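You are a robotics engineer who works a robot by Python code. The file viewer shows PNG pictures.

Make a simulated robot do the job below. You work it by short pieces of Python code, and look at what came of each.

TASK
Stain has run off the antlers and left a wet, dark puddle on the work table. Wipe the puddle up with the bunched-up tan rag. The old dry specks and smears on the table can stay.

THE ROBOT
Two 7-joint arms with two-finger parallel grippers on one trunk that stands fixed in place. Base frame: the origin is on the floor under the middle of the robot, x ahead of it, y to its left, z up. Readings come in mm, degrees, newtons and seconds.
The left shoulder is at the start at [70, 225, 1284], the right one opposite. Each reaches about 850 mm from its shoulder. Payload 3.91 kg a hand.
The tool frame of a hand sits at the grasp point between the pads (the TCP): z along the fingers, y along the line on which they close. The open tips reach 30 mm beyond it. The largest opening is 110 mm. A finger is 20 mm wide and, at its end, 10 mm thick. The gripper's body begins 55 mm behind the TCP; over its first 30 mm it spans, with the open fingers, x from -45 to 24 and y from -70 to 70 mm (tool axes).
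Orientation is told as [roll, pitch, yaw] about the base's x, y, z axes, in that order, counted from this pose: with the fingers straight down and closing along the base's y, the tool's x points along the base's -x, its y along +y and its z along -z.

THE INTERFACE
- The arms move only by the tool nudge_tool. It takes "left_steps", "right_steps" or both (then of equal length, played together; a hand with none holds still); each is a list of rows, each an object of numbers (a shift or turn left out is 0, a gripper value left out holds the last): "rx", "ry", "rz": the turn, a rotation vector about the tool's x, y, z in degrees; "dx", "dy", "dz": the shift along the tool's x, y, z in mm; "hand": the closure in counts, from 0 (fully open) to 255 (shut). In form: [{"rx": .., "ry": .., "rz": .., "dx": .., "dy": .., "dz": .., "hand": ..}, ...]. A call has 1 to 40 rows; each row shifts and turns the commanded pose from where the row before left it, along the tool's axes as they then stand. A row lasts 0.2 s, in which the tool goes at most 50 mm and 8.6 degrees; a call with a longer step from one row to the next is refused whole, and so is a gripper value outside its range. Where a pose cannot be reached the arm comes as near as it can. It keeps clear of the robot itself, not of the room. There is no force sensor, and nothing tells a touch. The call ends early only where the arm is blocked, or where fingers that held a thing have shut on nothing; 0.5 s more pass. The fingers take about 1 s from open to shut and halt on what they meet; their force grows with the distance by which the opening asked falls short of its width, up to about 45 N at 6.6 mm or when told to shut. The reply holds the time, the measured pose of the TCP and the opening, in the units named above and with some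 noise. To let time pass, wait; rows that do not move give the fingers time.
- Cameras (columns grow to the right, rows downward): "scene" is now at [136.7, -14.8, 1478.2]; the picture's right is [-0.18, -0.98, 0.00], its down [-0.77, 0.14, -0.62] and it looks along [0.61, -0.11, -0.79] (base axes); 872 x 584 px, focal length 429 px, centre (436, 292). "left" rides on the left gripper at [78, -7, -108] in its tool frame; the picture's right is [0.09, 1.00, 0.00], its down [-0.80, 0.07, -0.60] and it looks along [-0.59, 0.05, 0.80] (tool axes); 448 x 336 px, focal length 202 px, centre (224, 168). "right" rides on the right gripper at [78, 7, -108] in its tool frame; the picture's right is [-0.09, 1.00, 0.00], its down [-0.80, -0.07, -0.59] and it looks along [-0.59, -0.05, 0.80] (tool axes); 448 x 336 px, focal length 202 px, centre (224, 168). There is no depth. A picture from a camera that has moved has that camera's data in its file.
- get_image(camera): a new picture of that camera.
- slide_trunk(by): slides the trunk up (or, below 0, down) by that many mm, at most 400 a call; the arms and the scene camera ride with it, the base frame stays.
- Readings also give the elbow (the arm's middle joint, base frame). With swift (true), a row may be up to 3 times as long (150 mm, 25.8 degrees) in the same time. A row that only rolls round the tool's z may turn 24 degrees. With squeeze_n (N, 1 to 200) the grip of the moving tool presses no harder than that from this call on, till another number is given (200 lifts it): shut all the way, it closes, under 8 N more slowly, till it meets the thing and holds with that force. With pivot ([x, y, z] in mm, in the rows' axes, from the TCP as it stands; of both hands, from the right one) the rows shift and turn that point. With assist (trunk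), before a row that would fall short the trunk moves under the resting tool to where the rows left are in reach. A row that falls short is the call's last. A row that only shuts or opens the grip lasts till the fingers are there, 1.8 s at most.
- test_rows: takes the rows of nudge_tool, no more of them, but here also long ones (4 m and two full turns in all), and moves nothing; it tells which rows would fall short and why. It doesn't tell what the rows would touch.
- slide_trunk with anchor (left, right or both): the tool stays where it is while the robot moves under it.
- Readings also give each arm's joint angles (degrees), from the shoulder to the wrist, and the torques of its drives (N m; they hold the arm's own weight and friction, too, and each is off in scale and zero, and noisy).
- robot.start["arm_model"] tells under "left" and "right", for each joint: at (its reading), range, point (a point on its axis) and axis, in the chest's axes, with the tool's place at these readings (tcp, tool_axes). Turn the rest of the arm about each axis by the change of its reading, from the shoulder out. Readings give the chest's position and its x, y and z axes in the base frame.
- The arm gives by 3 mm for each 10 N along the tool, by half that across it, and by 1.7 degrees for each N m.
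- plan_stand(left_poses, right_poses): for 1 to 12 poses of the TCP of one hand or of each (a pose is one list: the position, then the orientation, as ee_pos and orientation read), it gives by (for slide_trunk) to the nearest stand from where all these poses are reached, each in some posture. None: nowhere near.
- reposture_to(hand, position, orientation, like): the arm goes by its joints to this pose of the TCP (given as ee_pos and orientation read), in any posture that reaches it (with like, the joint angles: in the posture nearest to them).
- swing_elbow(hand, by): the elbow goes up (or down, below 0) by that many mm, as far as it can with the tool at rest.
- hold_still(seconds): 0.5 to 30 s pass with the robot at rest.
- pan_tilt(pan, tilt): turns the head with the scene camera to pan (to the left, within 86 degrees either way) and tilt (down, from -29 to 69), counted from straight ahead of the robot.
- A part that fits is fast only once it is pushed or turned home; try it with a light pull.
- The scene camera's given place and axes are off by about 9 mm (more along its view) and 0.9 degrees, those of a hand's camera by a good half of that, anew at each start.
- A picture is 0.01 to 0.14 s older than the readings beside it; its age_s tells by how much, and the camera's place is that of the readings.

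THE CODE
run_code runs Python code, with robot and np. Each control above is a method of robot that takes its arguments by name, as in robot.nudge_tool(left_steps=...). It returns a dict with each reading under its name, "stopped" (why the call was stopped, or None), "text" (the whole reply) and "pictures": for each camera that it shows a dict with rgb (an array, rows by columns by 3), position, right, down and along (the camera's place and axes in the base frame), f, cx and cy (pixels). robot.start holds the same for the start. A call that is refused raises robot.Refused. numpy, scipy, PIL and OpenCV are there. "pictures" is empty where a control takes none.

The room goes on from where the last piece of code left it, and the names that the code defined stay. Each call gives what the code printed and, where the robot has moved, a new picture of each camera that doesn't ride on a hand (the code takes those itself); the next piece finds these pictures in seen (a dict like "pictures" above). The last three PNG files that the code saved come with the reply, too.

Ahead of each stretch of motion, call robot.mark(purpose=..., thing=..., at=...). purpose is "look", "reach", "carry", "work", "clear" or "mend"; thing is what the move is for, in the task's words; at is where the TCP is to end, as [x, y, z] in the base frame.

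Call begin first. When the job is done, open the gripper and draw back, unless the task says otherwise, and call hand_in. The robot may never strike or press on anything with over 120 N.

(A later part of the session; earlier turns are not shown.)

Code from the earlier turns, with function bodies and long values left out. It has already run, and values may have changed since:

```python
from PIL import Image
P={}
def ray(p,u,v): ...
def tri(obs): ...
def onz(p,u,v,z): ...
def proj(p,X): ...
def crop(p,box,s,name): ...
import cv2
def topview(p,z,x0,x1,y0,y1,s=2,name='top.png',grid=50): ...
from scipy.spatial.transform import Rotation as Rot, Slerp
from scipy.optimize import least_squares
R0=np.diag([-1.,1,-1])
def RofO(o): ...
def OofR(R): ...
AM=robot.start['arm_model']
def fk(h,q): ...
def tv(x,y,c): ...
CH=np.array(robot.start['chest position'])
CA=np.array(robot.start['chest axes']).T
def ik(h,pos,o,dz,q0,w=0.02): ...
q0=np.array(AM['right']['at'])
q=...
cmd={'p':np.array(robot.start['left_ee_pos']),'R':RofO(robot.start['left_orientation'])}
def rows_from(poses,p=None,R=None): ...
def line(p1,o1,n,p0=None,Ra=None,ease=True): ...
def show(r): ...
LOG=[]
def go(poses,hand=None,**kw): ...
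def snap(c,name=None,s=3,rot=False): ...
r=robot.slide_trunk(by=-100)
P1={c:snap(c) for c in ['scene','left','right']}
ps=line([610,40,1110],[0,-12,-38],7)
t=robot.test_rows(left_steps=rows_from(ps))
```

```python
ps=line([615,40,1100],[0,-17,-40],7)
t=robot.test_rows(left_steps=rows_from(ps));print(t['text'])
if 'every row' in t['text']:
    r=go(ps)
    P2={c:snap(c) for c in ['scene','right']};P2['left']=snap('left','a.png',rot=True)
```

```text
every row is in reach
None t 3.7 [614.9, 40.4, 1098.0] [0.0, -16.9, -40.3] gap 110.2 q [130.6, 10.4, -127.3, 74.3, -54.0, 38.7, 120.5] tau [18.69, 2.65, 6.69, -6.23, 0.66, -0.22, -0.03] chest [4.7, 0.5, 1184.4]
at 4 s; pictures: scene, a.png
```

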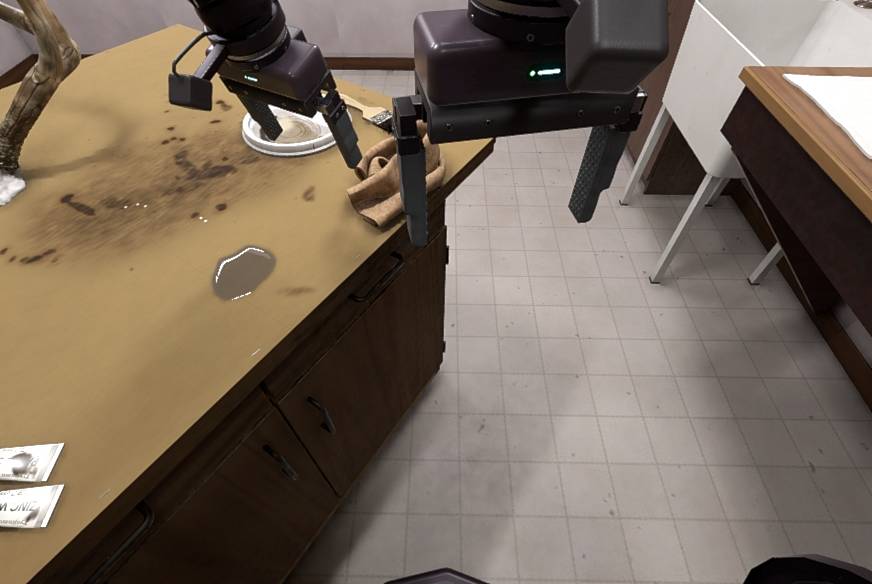

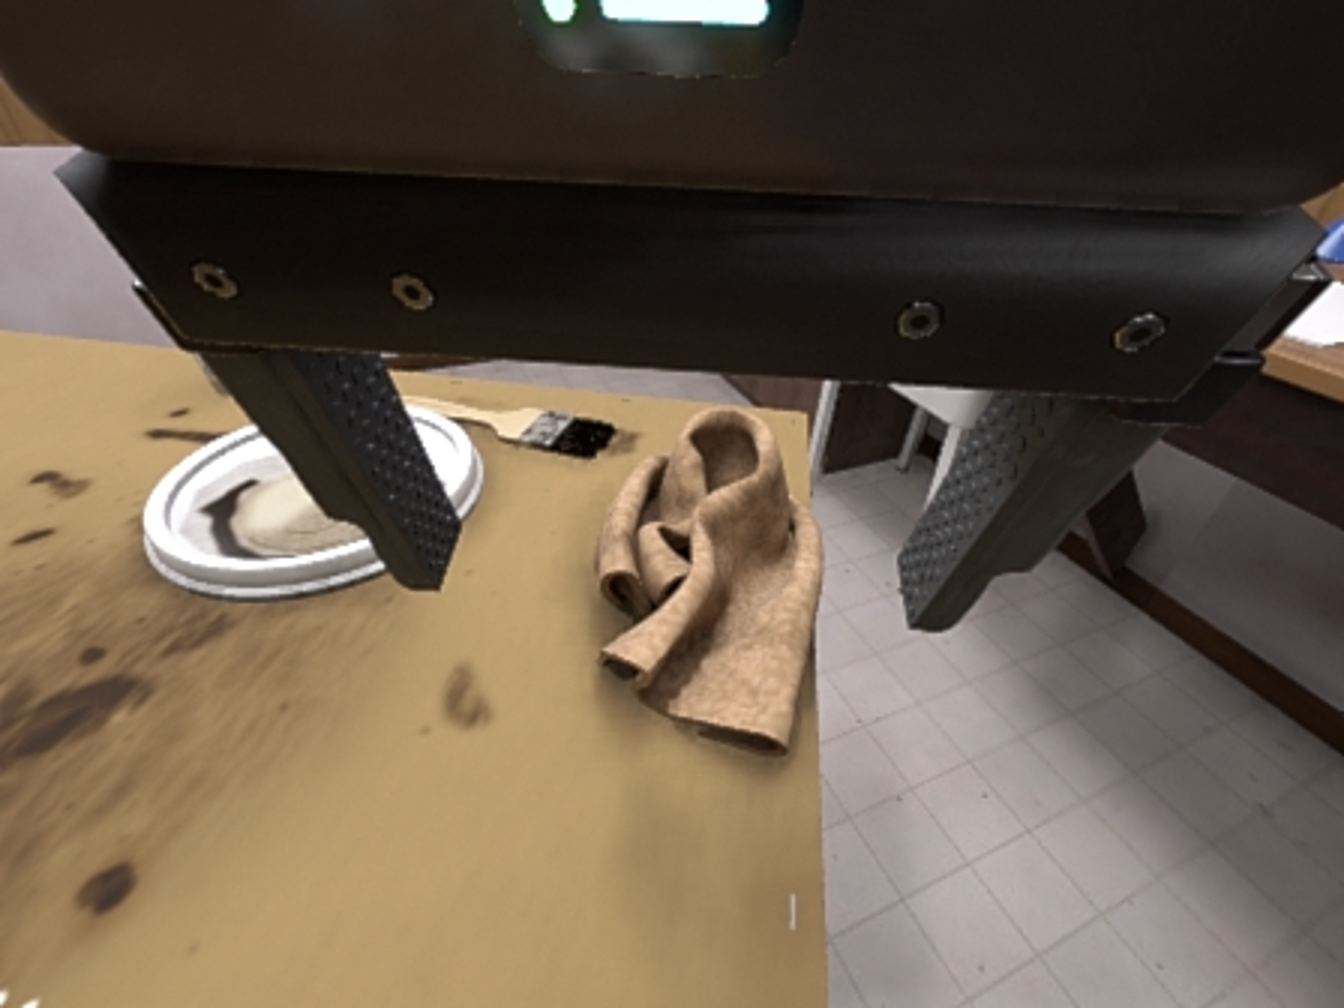

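```python
# blob features on the table: (x,y,sign,radius mm)
FE=[(619,322,-1,3),(735,212,-1,8),(722,250,-1,6),(714,241,1,3),(705,233,1,3),(766,364,1,3),(762,333,1,3),(443,141,1,4),(577,8,1,4),(733,94,-1,2.5),(694,188,-1,2),(872,218,-1,5)]
views=[('scene',P['scene']),('scene',P2['scene']),('left',P['left']),('left',P1['left']),('left',P2['left']),('right',P['right']),('right',P2['right'])]
tiles=[];OBS=[]
for vi,(c,p) in enumerate(views):
    row=[]
    for fi,(x,y,sg,rad) in enumerate(FE):
        if c=='scene': x,y=x-11,y+15
        uv=proj(p,[x,y,915]);ok=(np.array([x,y,915])-p['position'])@p['along']>0 and 3<uv[0]<p['rgb'].shape[1]-3 and 3<uv[1]<p['rgb'].shape[0]-3
        im=topview(p,915,x-18,x+18,y-18,y+18,s=3,name=None,grid=0)[:108,:108].copy()
        g=im.astype('f4').mean(2);b=sg*(cv2.GaussianBlur(g,(0,0),rad*3*.6)-cv2.GaussianBlur(g,(0,0),rad*3*1.2))
        m=np.zeros_like(b,bool);m[30:78,30:78]=True;b[~m]=-99
        r_,c_=np.unravel_index(b.argmax(),b.shape)
        if ok:
            OBS.append((vi,fi,*proj(p,[x+18-r_/3,y+18-c_/3,915])));cv2.circle(im,(int(c_),int(r_)),2,(255,0,0),-1)
        cv2.putText(im,f'{vi},{fi}',(2,12),0,.45,(0,255,255),1);row.append(im)
    tiles.append(np.hstack(row))
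Image.fromarray(np.vstack(tiles)).save('a.png')
```

```text
at 4 s; pictures: a.png
```

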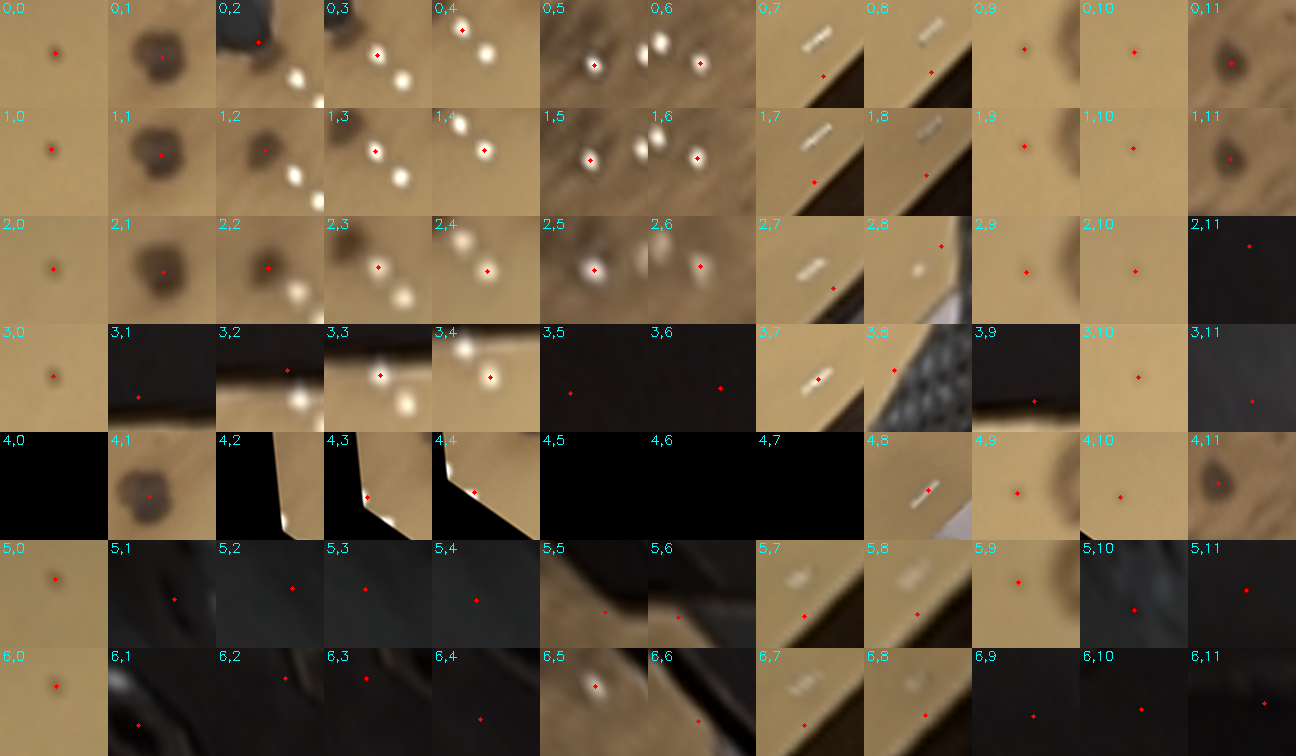

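```python
good={0:[0,1,3,5,6,9,10,11],1:[0,1,2,3,4,5,6,9,10,11],2:[0,1,2,3,4,5,6,9,10],3:[0,3,4,7,10],4:[1,9,10,11],5:[0,9],6:[0,5]}
O=[o for o in OBS if o[1] in good[o[0]]]
def man(vi,fi,cx,cy):
    c,p=views[vi];x,y=FE[fi][:2]
    if c=='scene': x,y=x-11,y+15
    O.append((vi,fi,*proj(p,[x+18-(cy-108*vi)/3,y+18-(cx-108*fi)/3,915])))
man(0,7,817,39);man(1,7,817,137);man(2,7,811,269);man(5,7,798,579);man(6,7,804,684);man(0,8,931,31);man(1,8,929,129);man(4,8,925,494);man(5,8,913,577)
cams=['scene','left','right']
def corr(p,e):
    A=np.array([p['right'],p['down'],p['along']]).T;B=A@Rot.from_rotvec(np.radians(e[3:])).as_matrix()
    q=dict(p);q['position']=p['position']+A@e[:3];q['right'],q['down'],q['along']=B.T;return q
def BA():
    n=len(FE);nv=len(views)
    def res(x):
        E=x[:18].reshape(3,6);h=x[18];XY=x[19:19+2*n].reshape(-1,2);N=x[19+2*n:].reshape(-1,6)
        V=[corr(p,E[cams.index(c)]+N[i]) for i,(c,p) in enumerate(views)]
        r=[(proj(V[vi],[*XY[fi],h])-[u,v])/.3 for vi,fi,u,v in O]
        return np.r_[np.ravel(r),E[0]/[5,5,8,.55,.55,.55],(E[1:]/[3,3,4.5,.3,.3,.3]).ravel(),(N/[.4,.4,.4,.06,.06,.06]).ravel()]
    x0=np.r_[np.zeros(18),915,np.array([f[:2] for f in FE]).ravel(),np.zeros(6*nv)]
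    s=least_squares(res,x0);C=np.linalg.inv(s.jac.T@s.jac)
    print('h',s.x[18],'+-',C[18,18]**.5,'rms',np.sqrt(np.mean(s.fun[:2*len(O)]**2))*.3);print(np.array2string(s.x[:18].reshape(3,6),precision=2))
    return dict(zip(cams,s.x[:18].reshape(3,6))),s.x[18],s.x[19:19+2*n].reshape(-1,2)
E,H,XY=BA()
def cropg(p,box,s,name,rot=False):
    im=Image.fromarray(p['rgb']).crop(box);im=np.array(im.resize((im.width*s,im.height*s),Image.BICUBIC));Image.fromarray(im).save(name)
cropg(P2['left'],(160,70,270,210),8,'a.png');cropg(P2['scene'],(335,110,460,240),8,'b.png');cropg(P['scene'],(345,160,460,285),8,'c.png')
```

```text
h 923.3861617463612 +- 3.281158339404434 rms 0.13978374468282656
[[ 1.3   3.6   9.15  0.9   0.52  0.65]
 [ 2.55  0.44  3.41 -0.13 -0.2  -0.1 ]
 [-1.21  1.64 -3.61  0.16  0.28 -0.34]]
at 4 s; pictures: a.png, b.png, c.png
```

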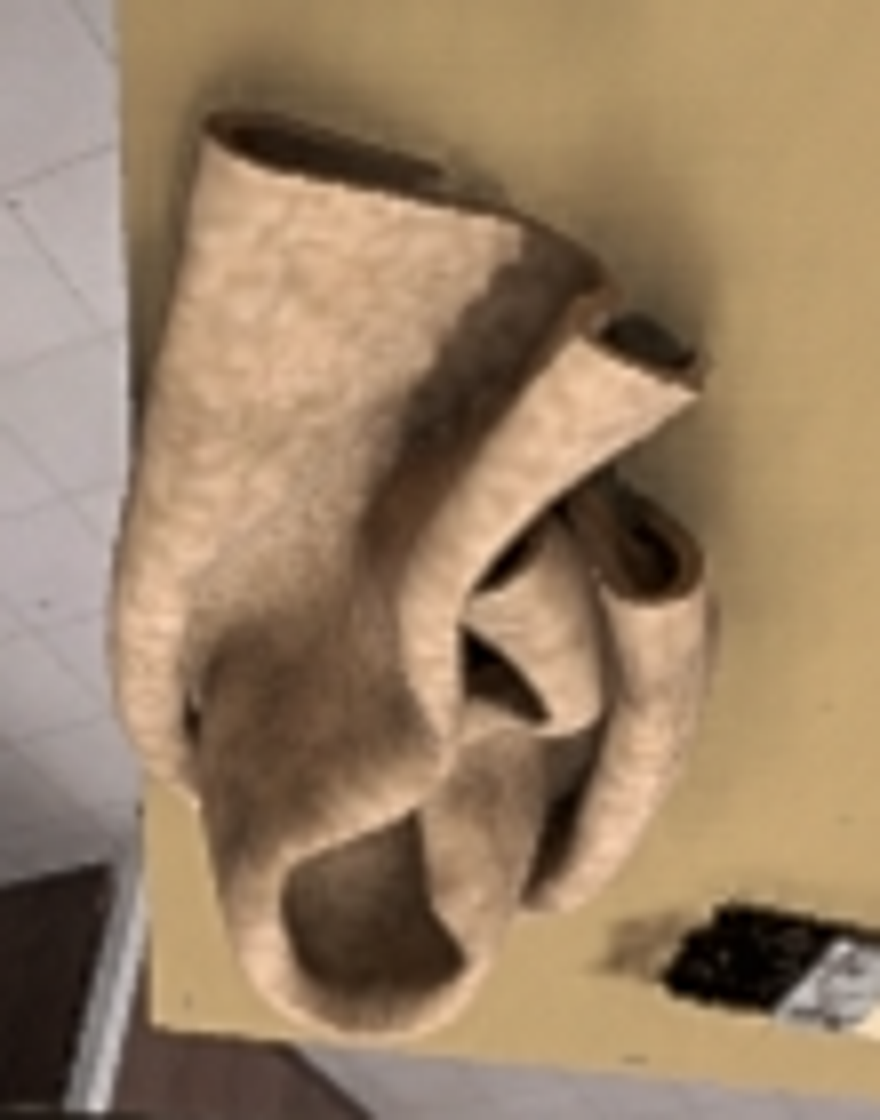

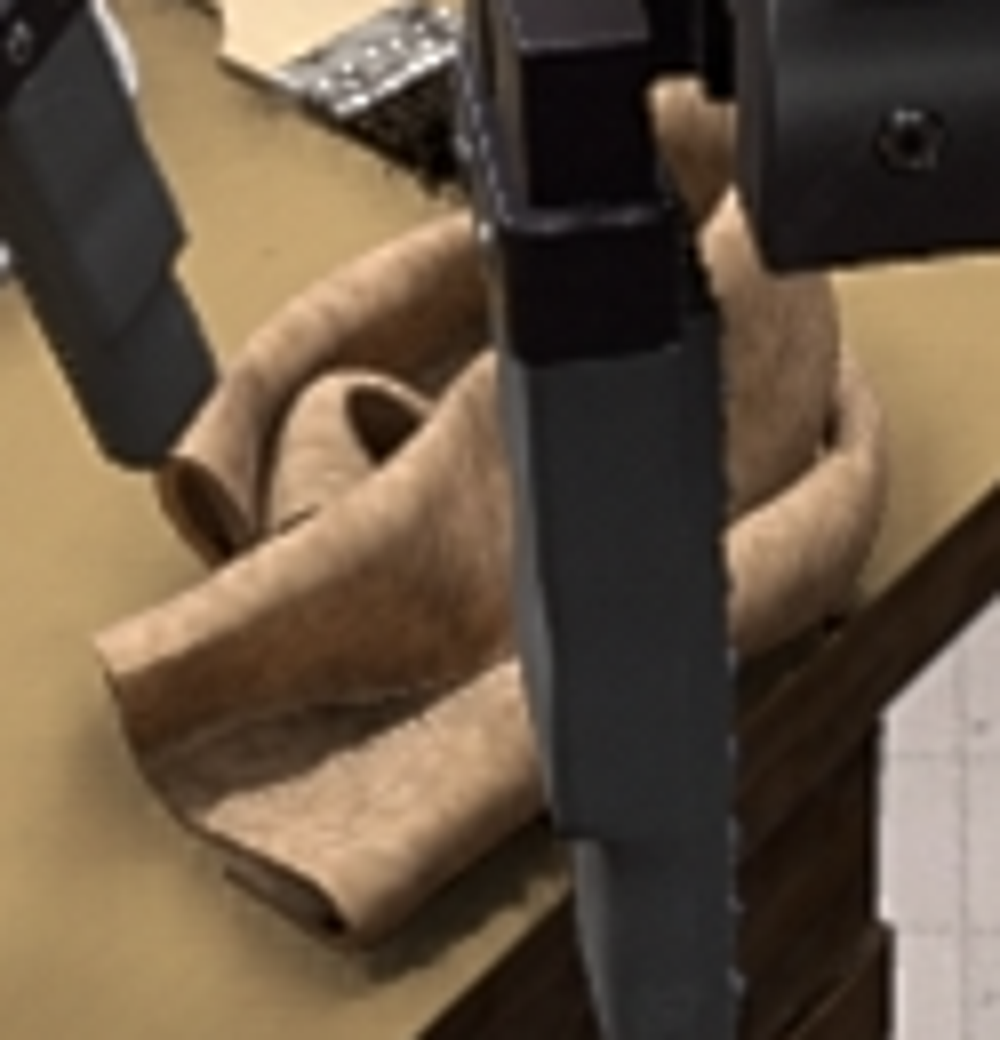

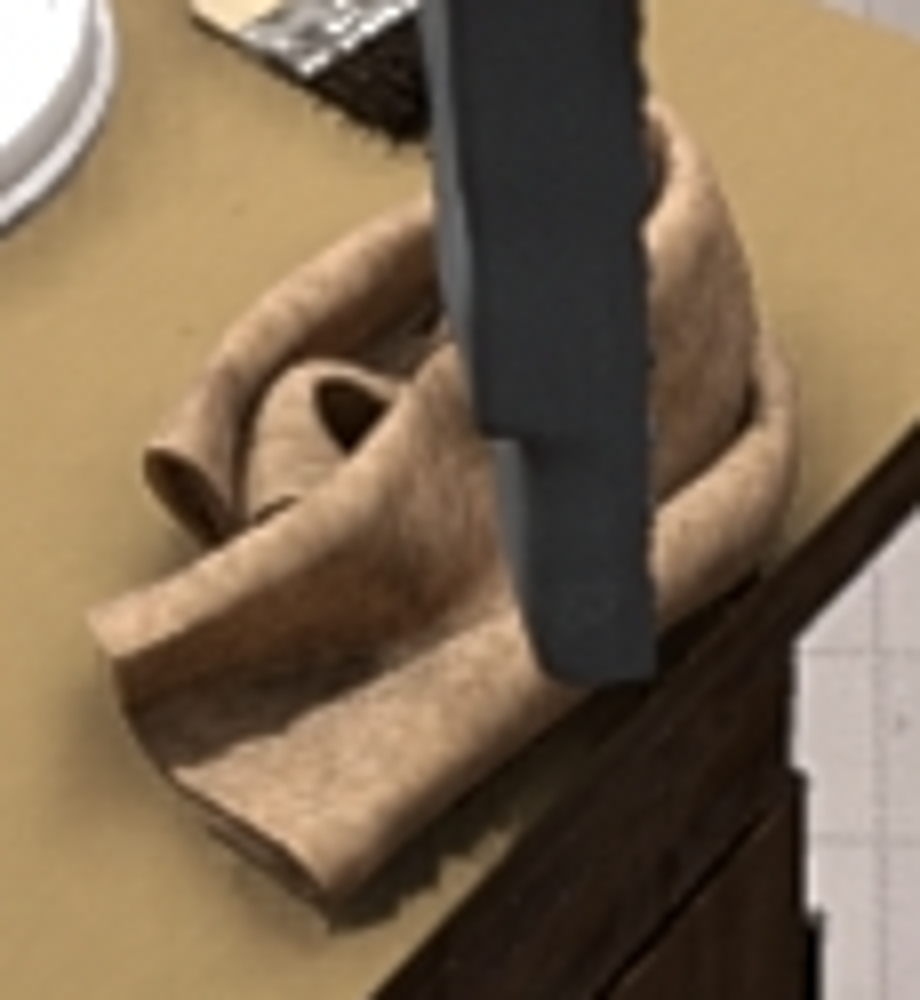

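```python
L2=corr(P2['left'],E['left']);S2=corr(P2['scene'],E['scene']);S0=corr(P['scene'],E['scene'])
a=lambda u,v:(L2,160+u/8,70+v/8);b=lambda u,v:(S2,335+u/8,110+v/8);c=lambda u,v:(S0,345+u/8,160+v/8)
pts={'ridge end':[a(703,390),b(95,638),c(88,614)],'tail corner':[a(205,125),b(348,928),c(325,893)],'under':[a(445,172),b(226,876),c(208,826)],
'tube top':[a(668,602),b(175,456),c(155,447)],'loop':[a(550,722),b(352,390),c(320,380)],'ridge top':[a(445,760),b(500,345),c(452,340)],
'crater r':[a(282,868),b(700,240),c(645,228)],'top far':[a(380,1035),b(670,80)],'gap r':[a(192,720),b(830,430),c(750,400)]}
yaw=np.radians(-45);U=np.array([np.cos(yaw),np.sin(yaw),0]);W=np.array([-np.sin(yaw),np.cos(yaw),0]);C0=np.array([725,-55,H])
for k,o in pts.items():
    x,e=tri(o);print(k,x,e,'uwh',np.array([(x-C0)@U,(x-C0)@W,x[2]-H]))
for nm,o,z in [('left side',a(717,630),H+25),('left side2',a(680,790),H+35),('left3',a(570,910),H+35),('right side',a(110,640),H+25),('right2',a(125,740),H+30),('right3',a(160,370),H+15)]:
    x=onz(*o,z);print(nm,x,np.array([(x-C0)@U,(x-C0)@W,x[2]-H]))
r=LOG[-1];Rm=RofO(r['left_orientation']);pm=np.array(r['left_ee_pos'])
im=cv2.resize(P2['left']['rgb'],None,fx=4,fy=4,interpolation=cv2.INTER_CUBIC)
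for y in (-55,55):
  for x in (-10,0,10):
    for z in (0,30):
      for cam,col in ((P2['left'],(255,0,0)),(L2,(0,255,0))):
        uv=proj(cam,pm+Rm@[x,y,z])*4;cv2.circle(im,(int(uv[0]),int(uv[1])),2,col,-1)
Image.fromarray(im[400:900,300:1500]).save('a.png')
topview(L2,H+25,600,880,-200,80,s=3,name='b.png')
```

```text
ridge end [708.6  12.8 941. ] [0.4, 0.9, 0.6] uwh [-59.5  36.3  17.6]
tail corner [619.5 -27.6 937.3] [0.3, 0.5, 0.6] uwh [-94.  -55.2  13.9]
under [654.4  -6.2 924.2] [0.1, 0.4, 0.5] uwh [-84.4 -15.4   0.8]
tube top [729.7  -7.9 966.7] [0.3, 0.9, 0.8] uwh [-30.   36.6  43.3]
loop [745.1 -45.5 967.3] [0.8, 0.5, 0.3] uwh [ 7.5 20.9 43.9]
ridge top [749.3 -75.6 967.7] [4.0, 2.3, 1.7] uwh [31.7  2.6 44.3]
crater r [ 749.3 -118.7  986. ] [9.0, 2.5, 6.9] uwh [ 62.2 -27.9  62.6]
top far [ 783.  -117.9 1003.4] [0.6, 0.6] uwh [85.5 -3.5 80. ]
gap r [ 733.3 -139.9  947.3] [10.7, 4.5, 6.2] uwh [ 65.9 -54.2  23.9]
left side [759.3 -13.3 948.4] [-5.2 53.7 25. ]
left side2 [791.6 -41.8 958.4] [37.8 56.4 35. ]
left3 [820.3 -91.1 958.4] [92.9 41.9 35. ]
right side [ 690.4 -122.4  948.4] [ 23.2 -72.1  25. ]
right2 [ 712.6 -139.9  953.4] [ 51.3 -68.8  30. ]
right3 [649.9 -68.4 938.4] [-43.6 -62.6  15. ]
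at 4 s; pictures: a.png, b.png
```

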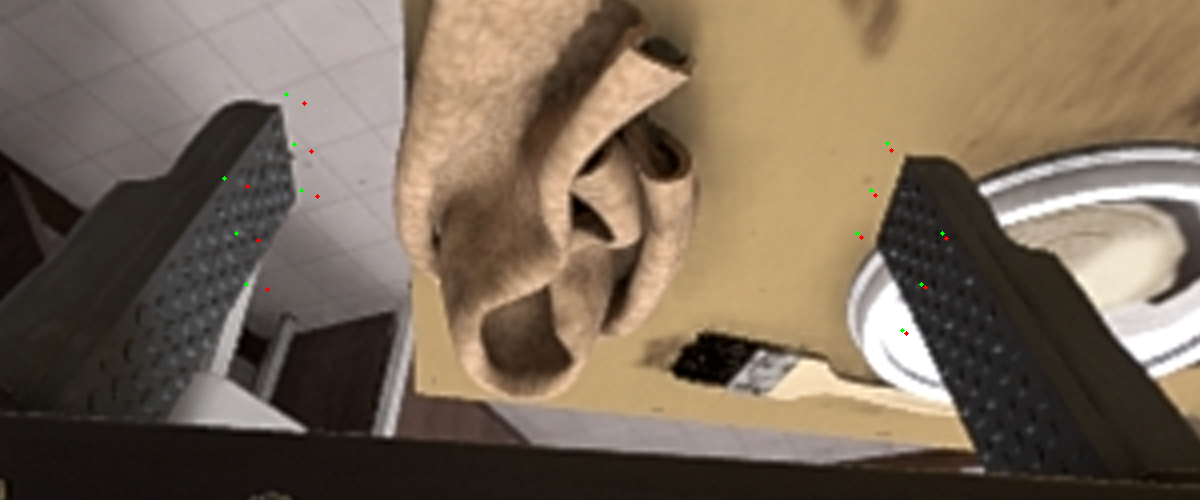

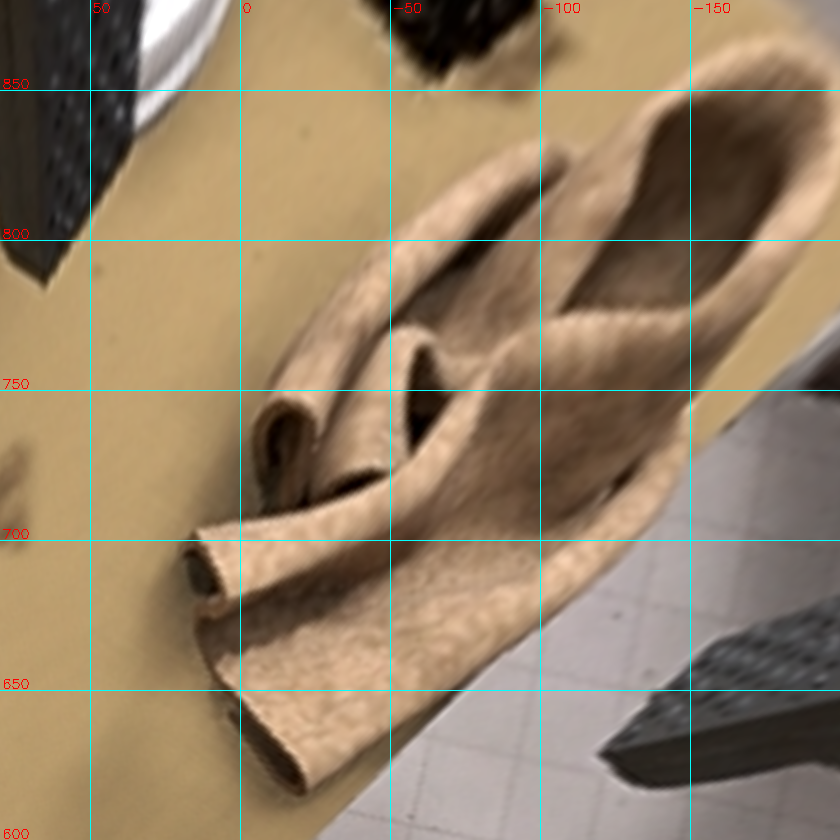

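```python
robot.mark(purpose='reach',thing='tan rag',at=[732,-55,968])
ps=line([704,-27,1038],[0,-30,-45],5)
ps2=line([734,-57,958],None,4,*ps[-1])
t=robot.test_rows(left_steps=rows_from(ps+ps2));print(t['text'])
if 'every row' in t['text']:
    r=go(ps);r3=r
    P3={c:snap(c) for c in ['scene','right']};P3['left']=snap('left','a.png',rot=True)
```

```text
every row is in reach
None t 5.2 [704.8, -28.9, 1036.3] [-0.1, -29.8, -45.1] gap 110.2 q [113.8, 2.0, -126.0, 54.3, -39.9, 31.2, 115.7] tau [21.62, 2.63, 6.33, -6.39, 1.03, -0.17, -0.03] chest [5.8, -1.6, 1184.2]
at 5 s; pictures: scene, a.png
```

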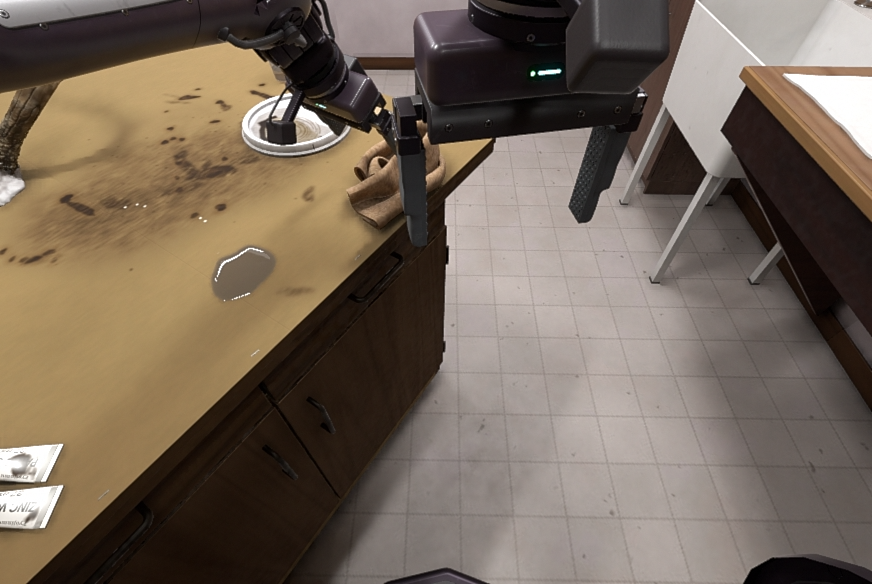

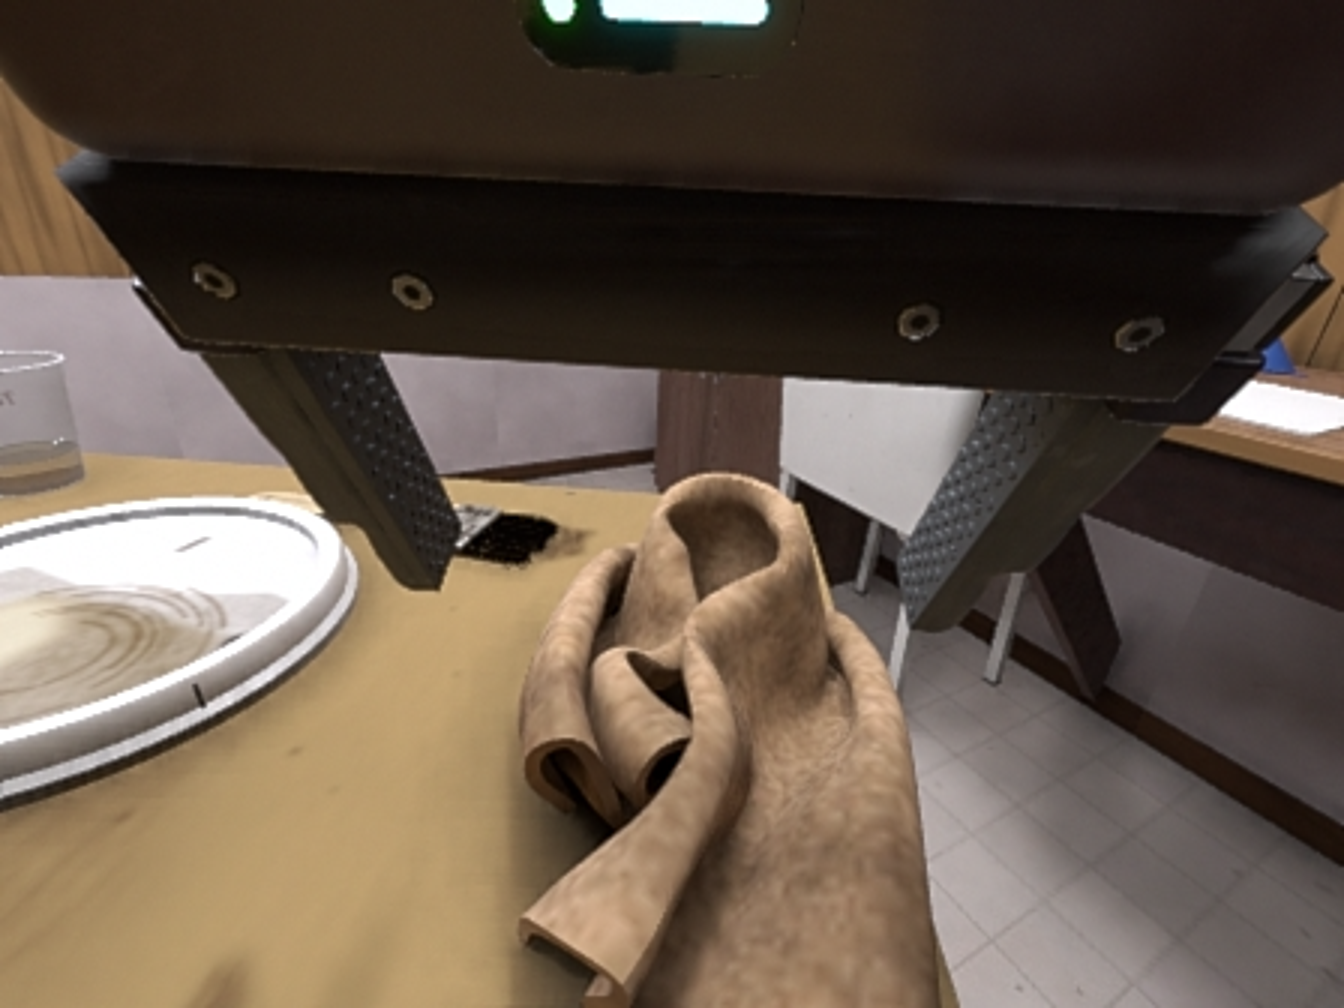

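```python
# add the new view and more specks
views.append(('left',P3['left']))
XYn=[tuple(x) for x in XY]
L3=corr(P3['left'],E['left'])
for u,v in [(294,750),(570,493)]:
    XYn.append(tuple(onz(L3,448-u/3,336-v/3,H)[:2]))
XYn[-1]=tuple(onz(*a(635,1059),H)[:2]);XYn[-2]=tuple(onz(*a(826,706),H)[:2])
XYn.append(tuple(onz(*a(845,820),H)[:2]))
XYn.append(tuple(onz(L3,448-294/3,336-750/3,H)[:2]))
print(XYn[12:])
tiles=[];NEW=[]
for vi in [0,1,4,7]:
    cn,p=views[vi];p=corr(p,E[cn]);row=[]
    for fi in range(12,16):
        x,y=XYn[fi];im=topview(p,H,x-18,x+18,y-18,y+18,s=6,name=None,grid=0)[:216,:216].copy()
        g=im.astype('f4').mean(2);bb=-(cv2.GaussianBlur(g,(0,0),8)-cv2.GaussianBlur(g,(0,0),20));m=np.zeros_like(bb,bool);m[60:156,60:156]=True;bb[~m]=-99
        r_,c_=np.unravel_index(bb.argmax(),bb.shape);NEW.append((vi,fi,*proj(p,[x+18-r_/6,y+18-c_/6,H])))
        im=np.clip((im.astype('f4')-np.median(im,(0,1)))*4+128,0,255).astype('u1')
        cv2.circle(im,(int(c_),int(r_)),2,(255,0,0),-1);cv2.putText(im,f'{vi},{fi}',(2,12),0,.45,(0,255,255),1);row.append(im)
    tiles.append(np.hstack(row))
Image.fromarray(np.vstack(tiles)).save('a.png')
cropg(P3['left'],(120,0,310,190),6,'b.png')
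```

```text
[(np.float64(822.8), np.float64(-17.6)), (np.float64(956.7), np.float64(-156.3)), (np.float64(868.8), np.float64(-35.1)), (np.float64(815.4), np.float64(41.5))]
at 5 s; pictures: a.png, b.png
```

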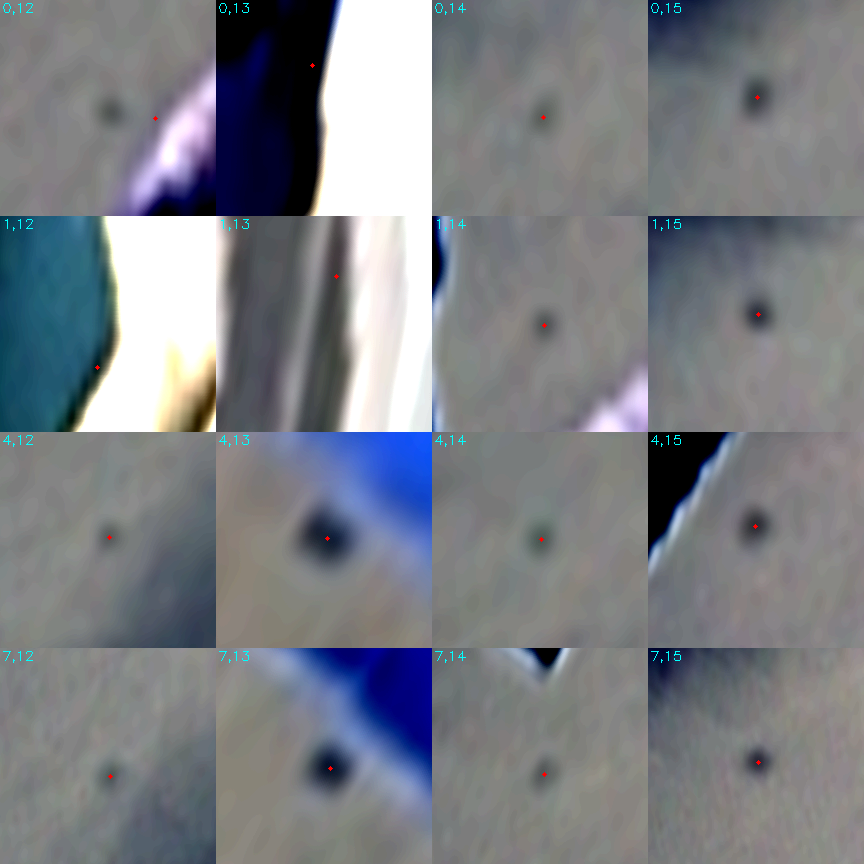

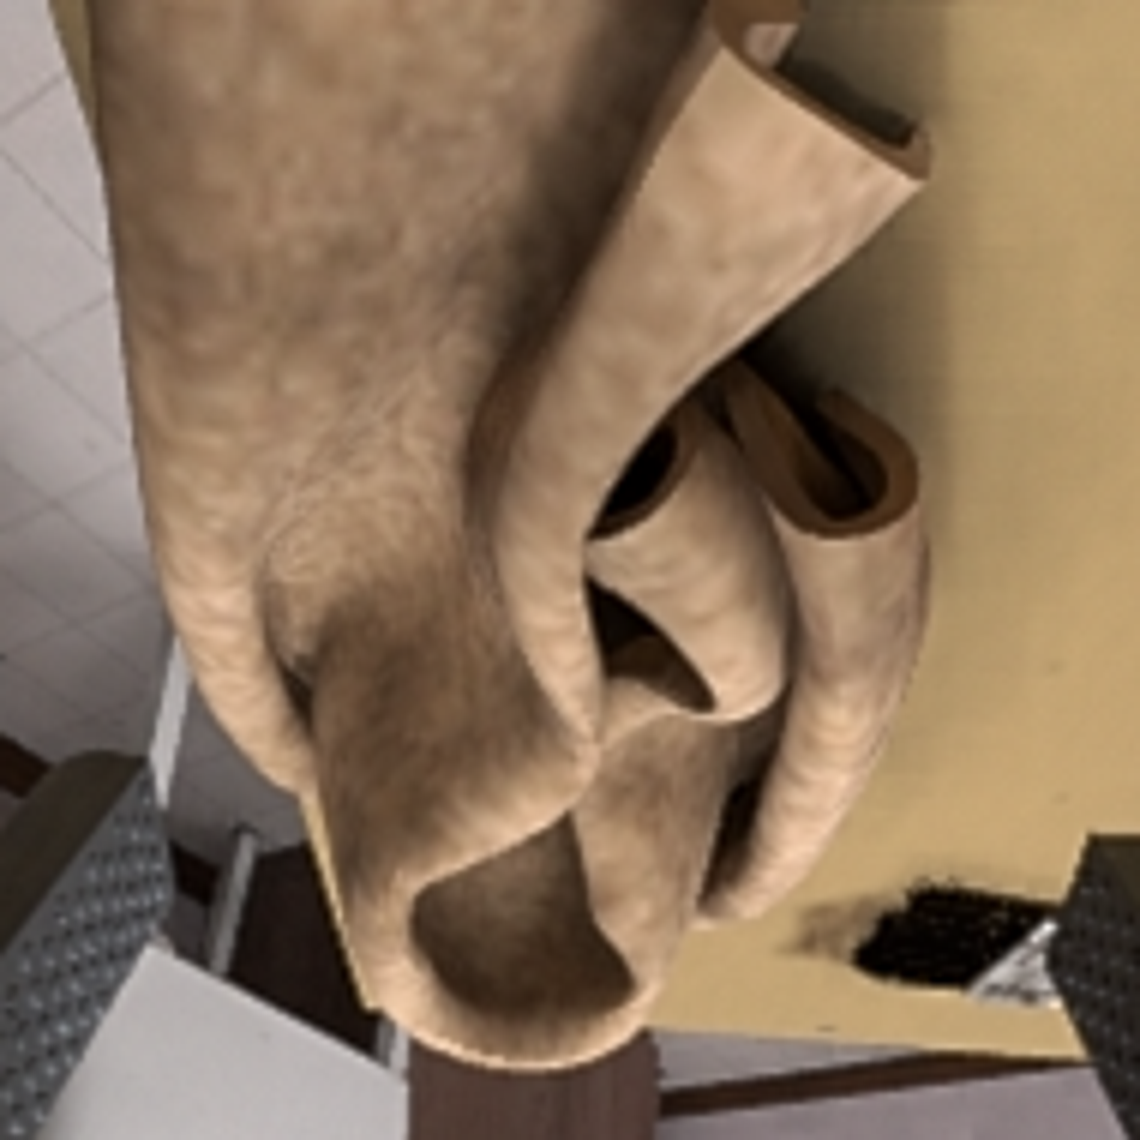

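```python
O+= [o for o in NEW if (o[0],o[1]) not in [(0,12),(0,13),(1,12),(1,13)]]
st=robot.start;TP={h:(np.array(st[h+'_ee_pos']),RofO(st[h+'_orientation'])) for h in('left','right')}
G=[]
for vi,h,L in [(2,'left',[(136,449),(283,458),(621,477),(753,485),(290,252),(298,297),(604,278),(588,321)]),(5,'right',[(190,445),(302,439),(590,424),(715,417),(305,277),(319,317),(599,253),(593,297)]),
  (0,'right',[(1233,218),(1160,226),(975,246),(897,255),(1160,444),(1135,412),(853,487),None]),(0,'left',[(248,341),(171,349),None,None,(418,519),None,(108,563),(123,526)])]:
    for k,uv in enumerate(L):
        if uv and not(vi==0 and k>3): G.append((vi,h,k,uv[0]/2,uv[1]/2))
def BA2():
    n=len(XYn);nv=len(views)
    def res(x):
        E=x[:18].reshape(3,6);h=x[18];g=x[19:27];XY=x[27:27+2*n].reshape(-1,2);N=x[27+2*n:].reshape(-1,6)
        V=[corr(p,E[cams.index(c)]+N[i]) for i,(c,p) in enumerate(views)]
        r=[(proj(V[vi],[*XY[fi],h])-[u,v])/.3 for vi,fi,u,v in O]
        K=[[g[0],-g[2],g[1]],[g[0],-g[3],g[1]],[g[0],g[3],g[1]],[g[0],g[2],g[1]],[g[4],-g[5],g[6]],[g[7]-g[4],-g[5],g[6]],[g[4],g[5],g[6]],[g[7]-g[4],g[5],g[6]]]
        r+=[(proj(V[vi],TP[hh][0]+TP[hh][1]@K[k])-[u,v])/.7 for vi,hh,k,u,v in G]
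        return np.r_[np.ravel(r),(g[5]-55)/.7,(g[6]-29)/2,g[7]/2,E[0]/[5,5,8,.55,.55,.55],(E[1:]/[3,3,4.5,.3,.3,.3]).ravel(),(N/[.4,.4,.4,.06,.06,.06]).ravel()]
    x0=np.r_[np.zeros(18),920,[20,-65,50,30,9,55,29,0],np.ravel(XYn),np.zeros(6*nv)]
    s=least_squares(res,x0);C=np.linalg.inv(s.jac.T@s.jac)
    print('h',s.x[18],'+-',C[18,18]**.5,'chi',2*s.cost,len(s.fun)-len(x0),s.x[19:27]);print(np.array2string(s.x[:18].reshape(3,6),precision=2))
    E=s.x[:18].reshape(3,6);N=s.x[27+2*n:].reshape(-1,6)
    return dict(zip(cams,E)),s.x[18],[corr(p,E[cams.index(c)]+N[i]) for i,(c,p) in enumerate(views)]
E,H,V=BA2()
S0,S2,L0,L2,L3=V[0],V[1],V[2],V[4],V[7];C0=np.array([725,-55,H])
d=lambda u,v:(L3,120+u/6,v/6)
pts={'ridge end':[a(703,390),b(95,638),c(88,614),d(928,180)],'tail corner':[a(205,125),b(348,928),c(325,893)],'under':[a(445,172),b(226,876),c(208,826)],
'tube top':[a(660,602),b(175,456),c(155,447),d(845,538)],'loop':[a(550,722),b(352,390),c(320,380),d(715,710)],'crater v':[a(418,812),d(570,810)],
'crater r':[a(282,868),d(412,895)],'crater l':[a(467,965),d(636,990)],'top far':[a(380,1035),b(670,80),d(520,1068)],'gap r':[a(195,735),d(308,722)],'l far':[a(522,908),d(697,920)]}
uwh=lambda x:np.array([(x-C0)@U,(x-C0)@W,x[2]-H])
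for k,o in pts.items():
    x,e=tri(o);print(k,x,e,'uwh',uwh(x))
# height sweep
us=np.arange(110,-110,-1.);ws=np.arange(90,-90,-1.);UU,WW=np.meshgrid(us,ws,indexing='ij');hs=np.arange(-2,85,1.)
def warp(p,h):
    D=C0+UU[...,None]*U+WW[...,None]*W+[0,0,h]-p['position'];w=D@p['along']
    return cv2.remap(np.log(p['rgb'].astype('f4').mean(2)+10),(p['cx']-.5+p['f']*(D@p['right'])/w).astype('f4'),(p['cy']-.5+p['f']*(D@p['down'])/w).astype('f4'),cv2.INTER_LINEAR)
gb=lambda x,s:cv2.GaussianBlur(x,(0,0),s);SC=[]
for h in hs:
    I=[warp(p,h) for p in (L3,L2,S2,S0)];I=[gb(i,1)-gb(i,3) for i in I];I=[i/np.sqrt(gb(i*i,3)+1e-5) for i in I]
    SC.append(gb(2*I[0]*I[1]+I[0]*I[2]+I[0]*I[3]+I[1]*I[2]+I[1]*I[3],4)/6)
SC=np.array(SC);HM=hs[SC.argmax(0)];CF=SC.max(0)
print('   w',' '.join(f'{w:3d}' for w in range(70,-81,-10)))
for u in range(90,-91,-10):
    print(f'{u:4d}',' '.join((f'{int(HM[110-u,90-w]):3d}' if CF[110-u,90-w]>.28 else '  .') for w in range(70,-81,-10)))
```

```text
h 921.1463824979401 +- 1.5665850945671618 chi 102.71974707452895 128 [ 23.8 -65.2  45.5  24.9  10.   55.6  28.    1.4]
[[ 1.43  4.36 13.04  0.86  0.69  0.53]
 [ 1.42 -0.55  6.42  0.05 -0.4  -0.18]
 [-0.84  4.01 -5.11  0.5  -0.13 -0.51]]
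ridge end [706.1  10.6 939.5] [0.4, 1.0, 0.2, 0.6] uwh [-59.8  33.   18.4]
tail corner [618.2 -29.8 935.6] [0.4, 0.5, 0.7] uwh [-93.3 -57.7  14.5]
under [652.8  -8.5 922.5] [0.3, 0.4, 0.7] uwh [-83.9 -18.2   1.4]
tube top [722.6 -10.3 968.6] [1.2, 0.9, 1.1, 1.2] uwh [-33.3  29.9  47.5]
loop [742.4 -47.5 965.8] [0.5, 0.7, 0.1, 0.4] uwh [ 7.  17.6 44.7]
crater v [762.9 -99.3 955.1] [1.0, 1.0] uwh [58.1 -4.5 34. ]
crater r [ 737.5 -114.1  980.4] [0.2, 0.2] uwh [ 50.6 -33.   59.3]
crater l [785.2 -99.6 985.6] [0.2, 0.2] uwh [74.1 11.  64.5]
top far [ 775.7 -118.4 1003. ] [2.3, 1.7, 2.8] uwh [80.7 -9.  81.9]
gap r [ 719.2 -129.3  947.1] [1.8, 1.8] uwh [ 48.4 -56.6  26. ]
l far [793.9 -91.  968.5] [0.3, 0.3] uwh [74.2 23.3 47.4]
   w  70  60  50  40  30  20  10   0 -10 -20 -30 -40 -50 -60 -70 -80
  90   .  10  15   3  29   .  55  43  48  55   .   .   .   .   .   .
  80   .   8   .  33  32   .  58  47  25  68  76   .   .   .   .   9
  70  74   0   .  40  43   .  63  53  28   .  68  76   .  26  26   .
  60   .   4  26  44  50  41  24  46  80  68  68   .  44  25   .   .
  50   .  11  28  46  48   9  26  33   .   .   .   6   .  26  24   .
  40   .   .  43  47  42  12  83  64   .  57  66  49   .  28  32  48
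  30   .   7  44  46  44  15  29  44  31   .  58  12  18  29  34   .
  20   .  -1  45  48  44   7  34  47  57  47  24  39   .  78   .   .
  10   .   .  46  48  43  43  42  24  46  71  67   .   .   .   .   .
   0   .   .   .  49  41  44  42  43  47   7  10   .   .  32  28  54
 -10   .  -2   .  26  40  40  42  44  44   2   3   .   .   .  28   .
 -20   .   .  10  37  37  36  63   .  44   1   5   .  77   .  28   .
 -30   .   .   8  28  41  65  68  43  44  42   .  24  33   .  14   .
 -40  -1   3  16   .  51  70  66  43  40   3  12  21  32   .  13   .
 -50   .   .   .   .  22  27  33  39  40   5  13  25  26   .   6   .
 -60   .   .   .  25  22  25   .  37  39   .   .  22  25   .   .   .
 -70   .   .   .   5  23  28  34  37  40   .   .   .   .  20   .   .
 -80   .   .   .   .   .   .   .   .   .   .   .   .   .   .   .   .
 -90   .   .   .   .   .   .   .   .   .   .   .   .  16   .   .   .
at 5 s; pictures: none, as the robot has not moved
```

```python
robot.mark(purpose='reach',thing='tan rag',at=[735,-45,968])
GR=np.array([734,-43,970.]);tz=cmd['R'][:,2]
r=go(line(GR-20*tz,None,5),hand=41)
P4={'left':snap('left','a.png',rot=True)}
```

```text
None t 7.4 [726.6, -33.4, 986.7] [0.0, -29.9, -45.1] gap 91.9 q [105.4, -3.4, -128.4, 42.7, -37.2, 32.2, 113.1] tau [22.21, 1.8, 5.25, -6.0, 0.92, -0.16, -0.04] chest [5.7, -1.3, 1184.2]
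at 7 s; pictures: scene, a.png
```

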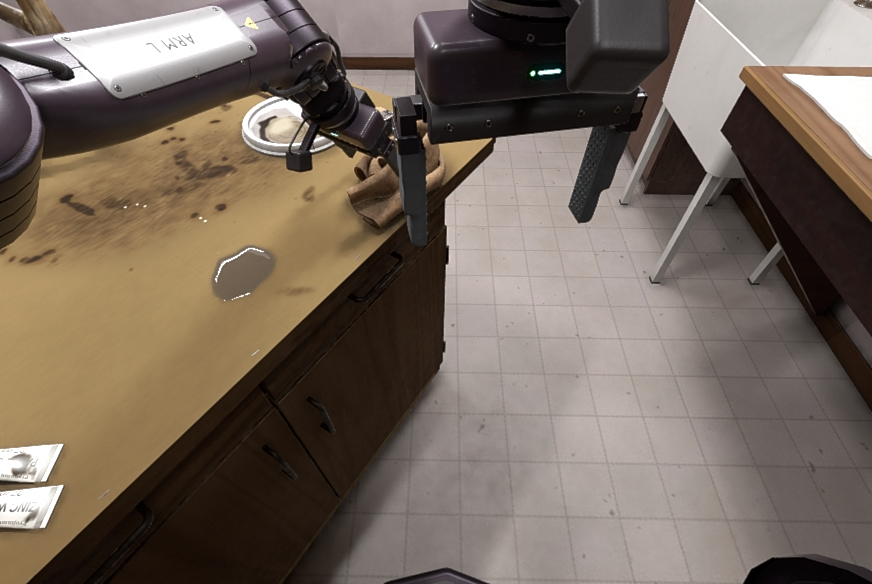

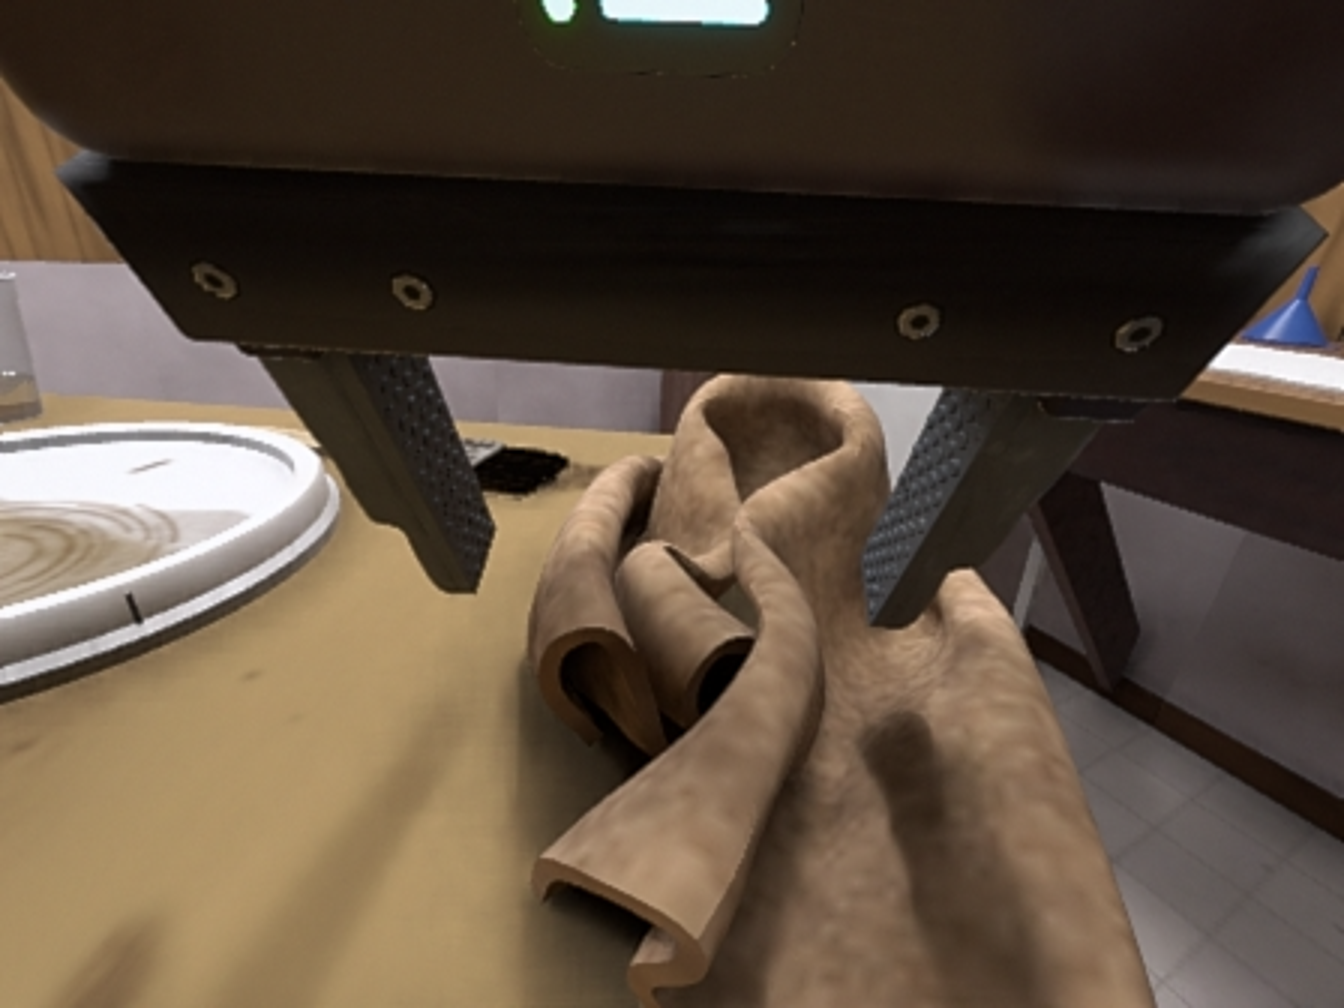

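```python
r=go(line(GR,None,2))
P5={'left':snap('left','a.png',rot=True)}
if abs(r['left_ee_pos'][2]-GR[2])<3 and r['left_joint torques'][0]>17:
    r=go([(cmd['p'],cmd['R'])],hand=255)
    P6={'left':snap('left','b.png',rot=True)}
```

```text
None t 8.3 [733.6, -42.4, 970.2] [0.0, -29.9, -45.1] gap 91.9 q [102.1, -6.5, -129.8, 36.9, -36.3, 33.6, 112.6] tau [21.45, 1.18, 4.54, -6.21, 1.07, -0.23, -0.08] chest [5.9, -1.6, 1184.2]
None t 10.7 [733.6, -42.3, 970.1] [0.0, -30.2, -45.1] gap 13.5 q [102.1, -6.2, -129.3, 37.4, -36.4, 32.9, 112.3] tau [21.8, 1.34, 4.58, -6.24, 1.03, -0.12, -0.13] chest [5.7, -1.4, 1184.2]
at 11 s; pictures: scene, a.png, b.png
```

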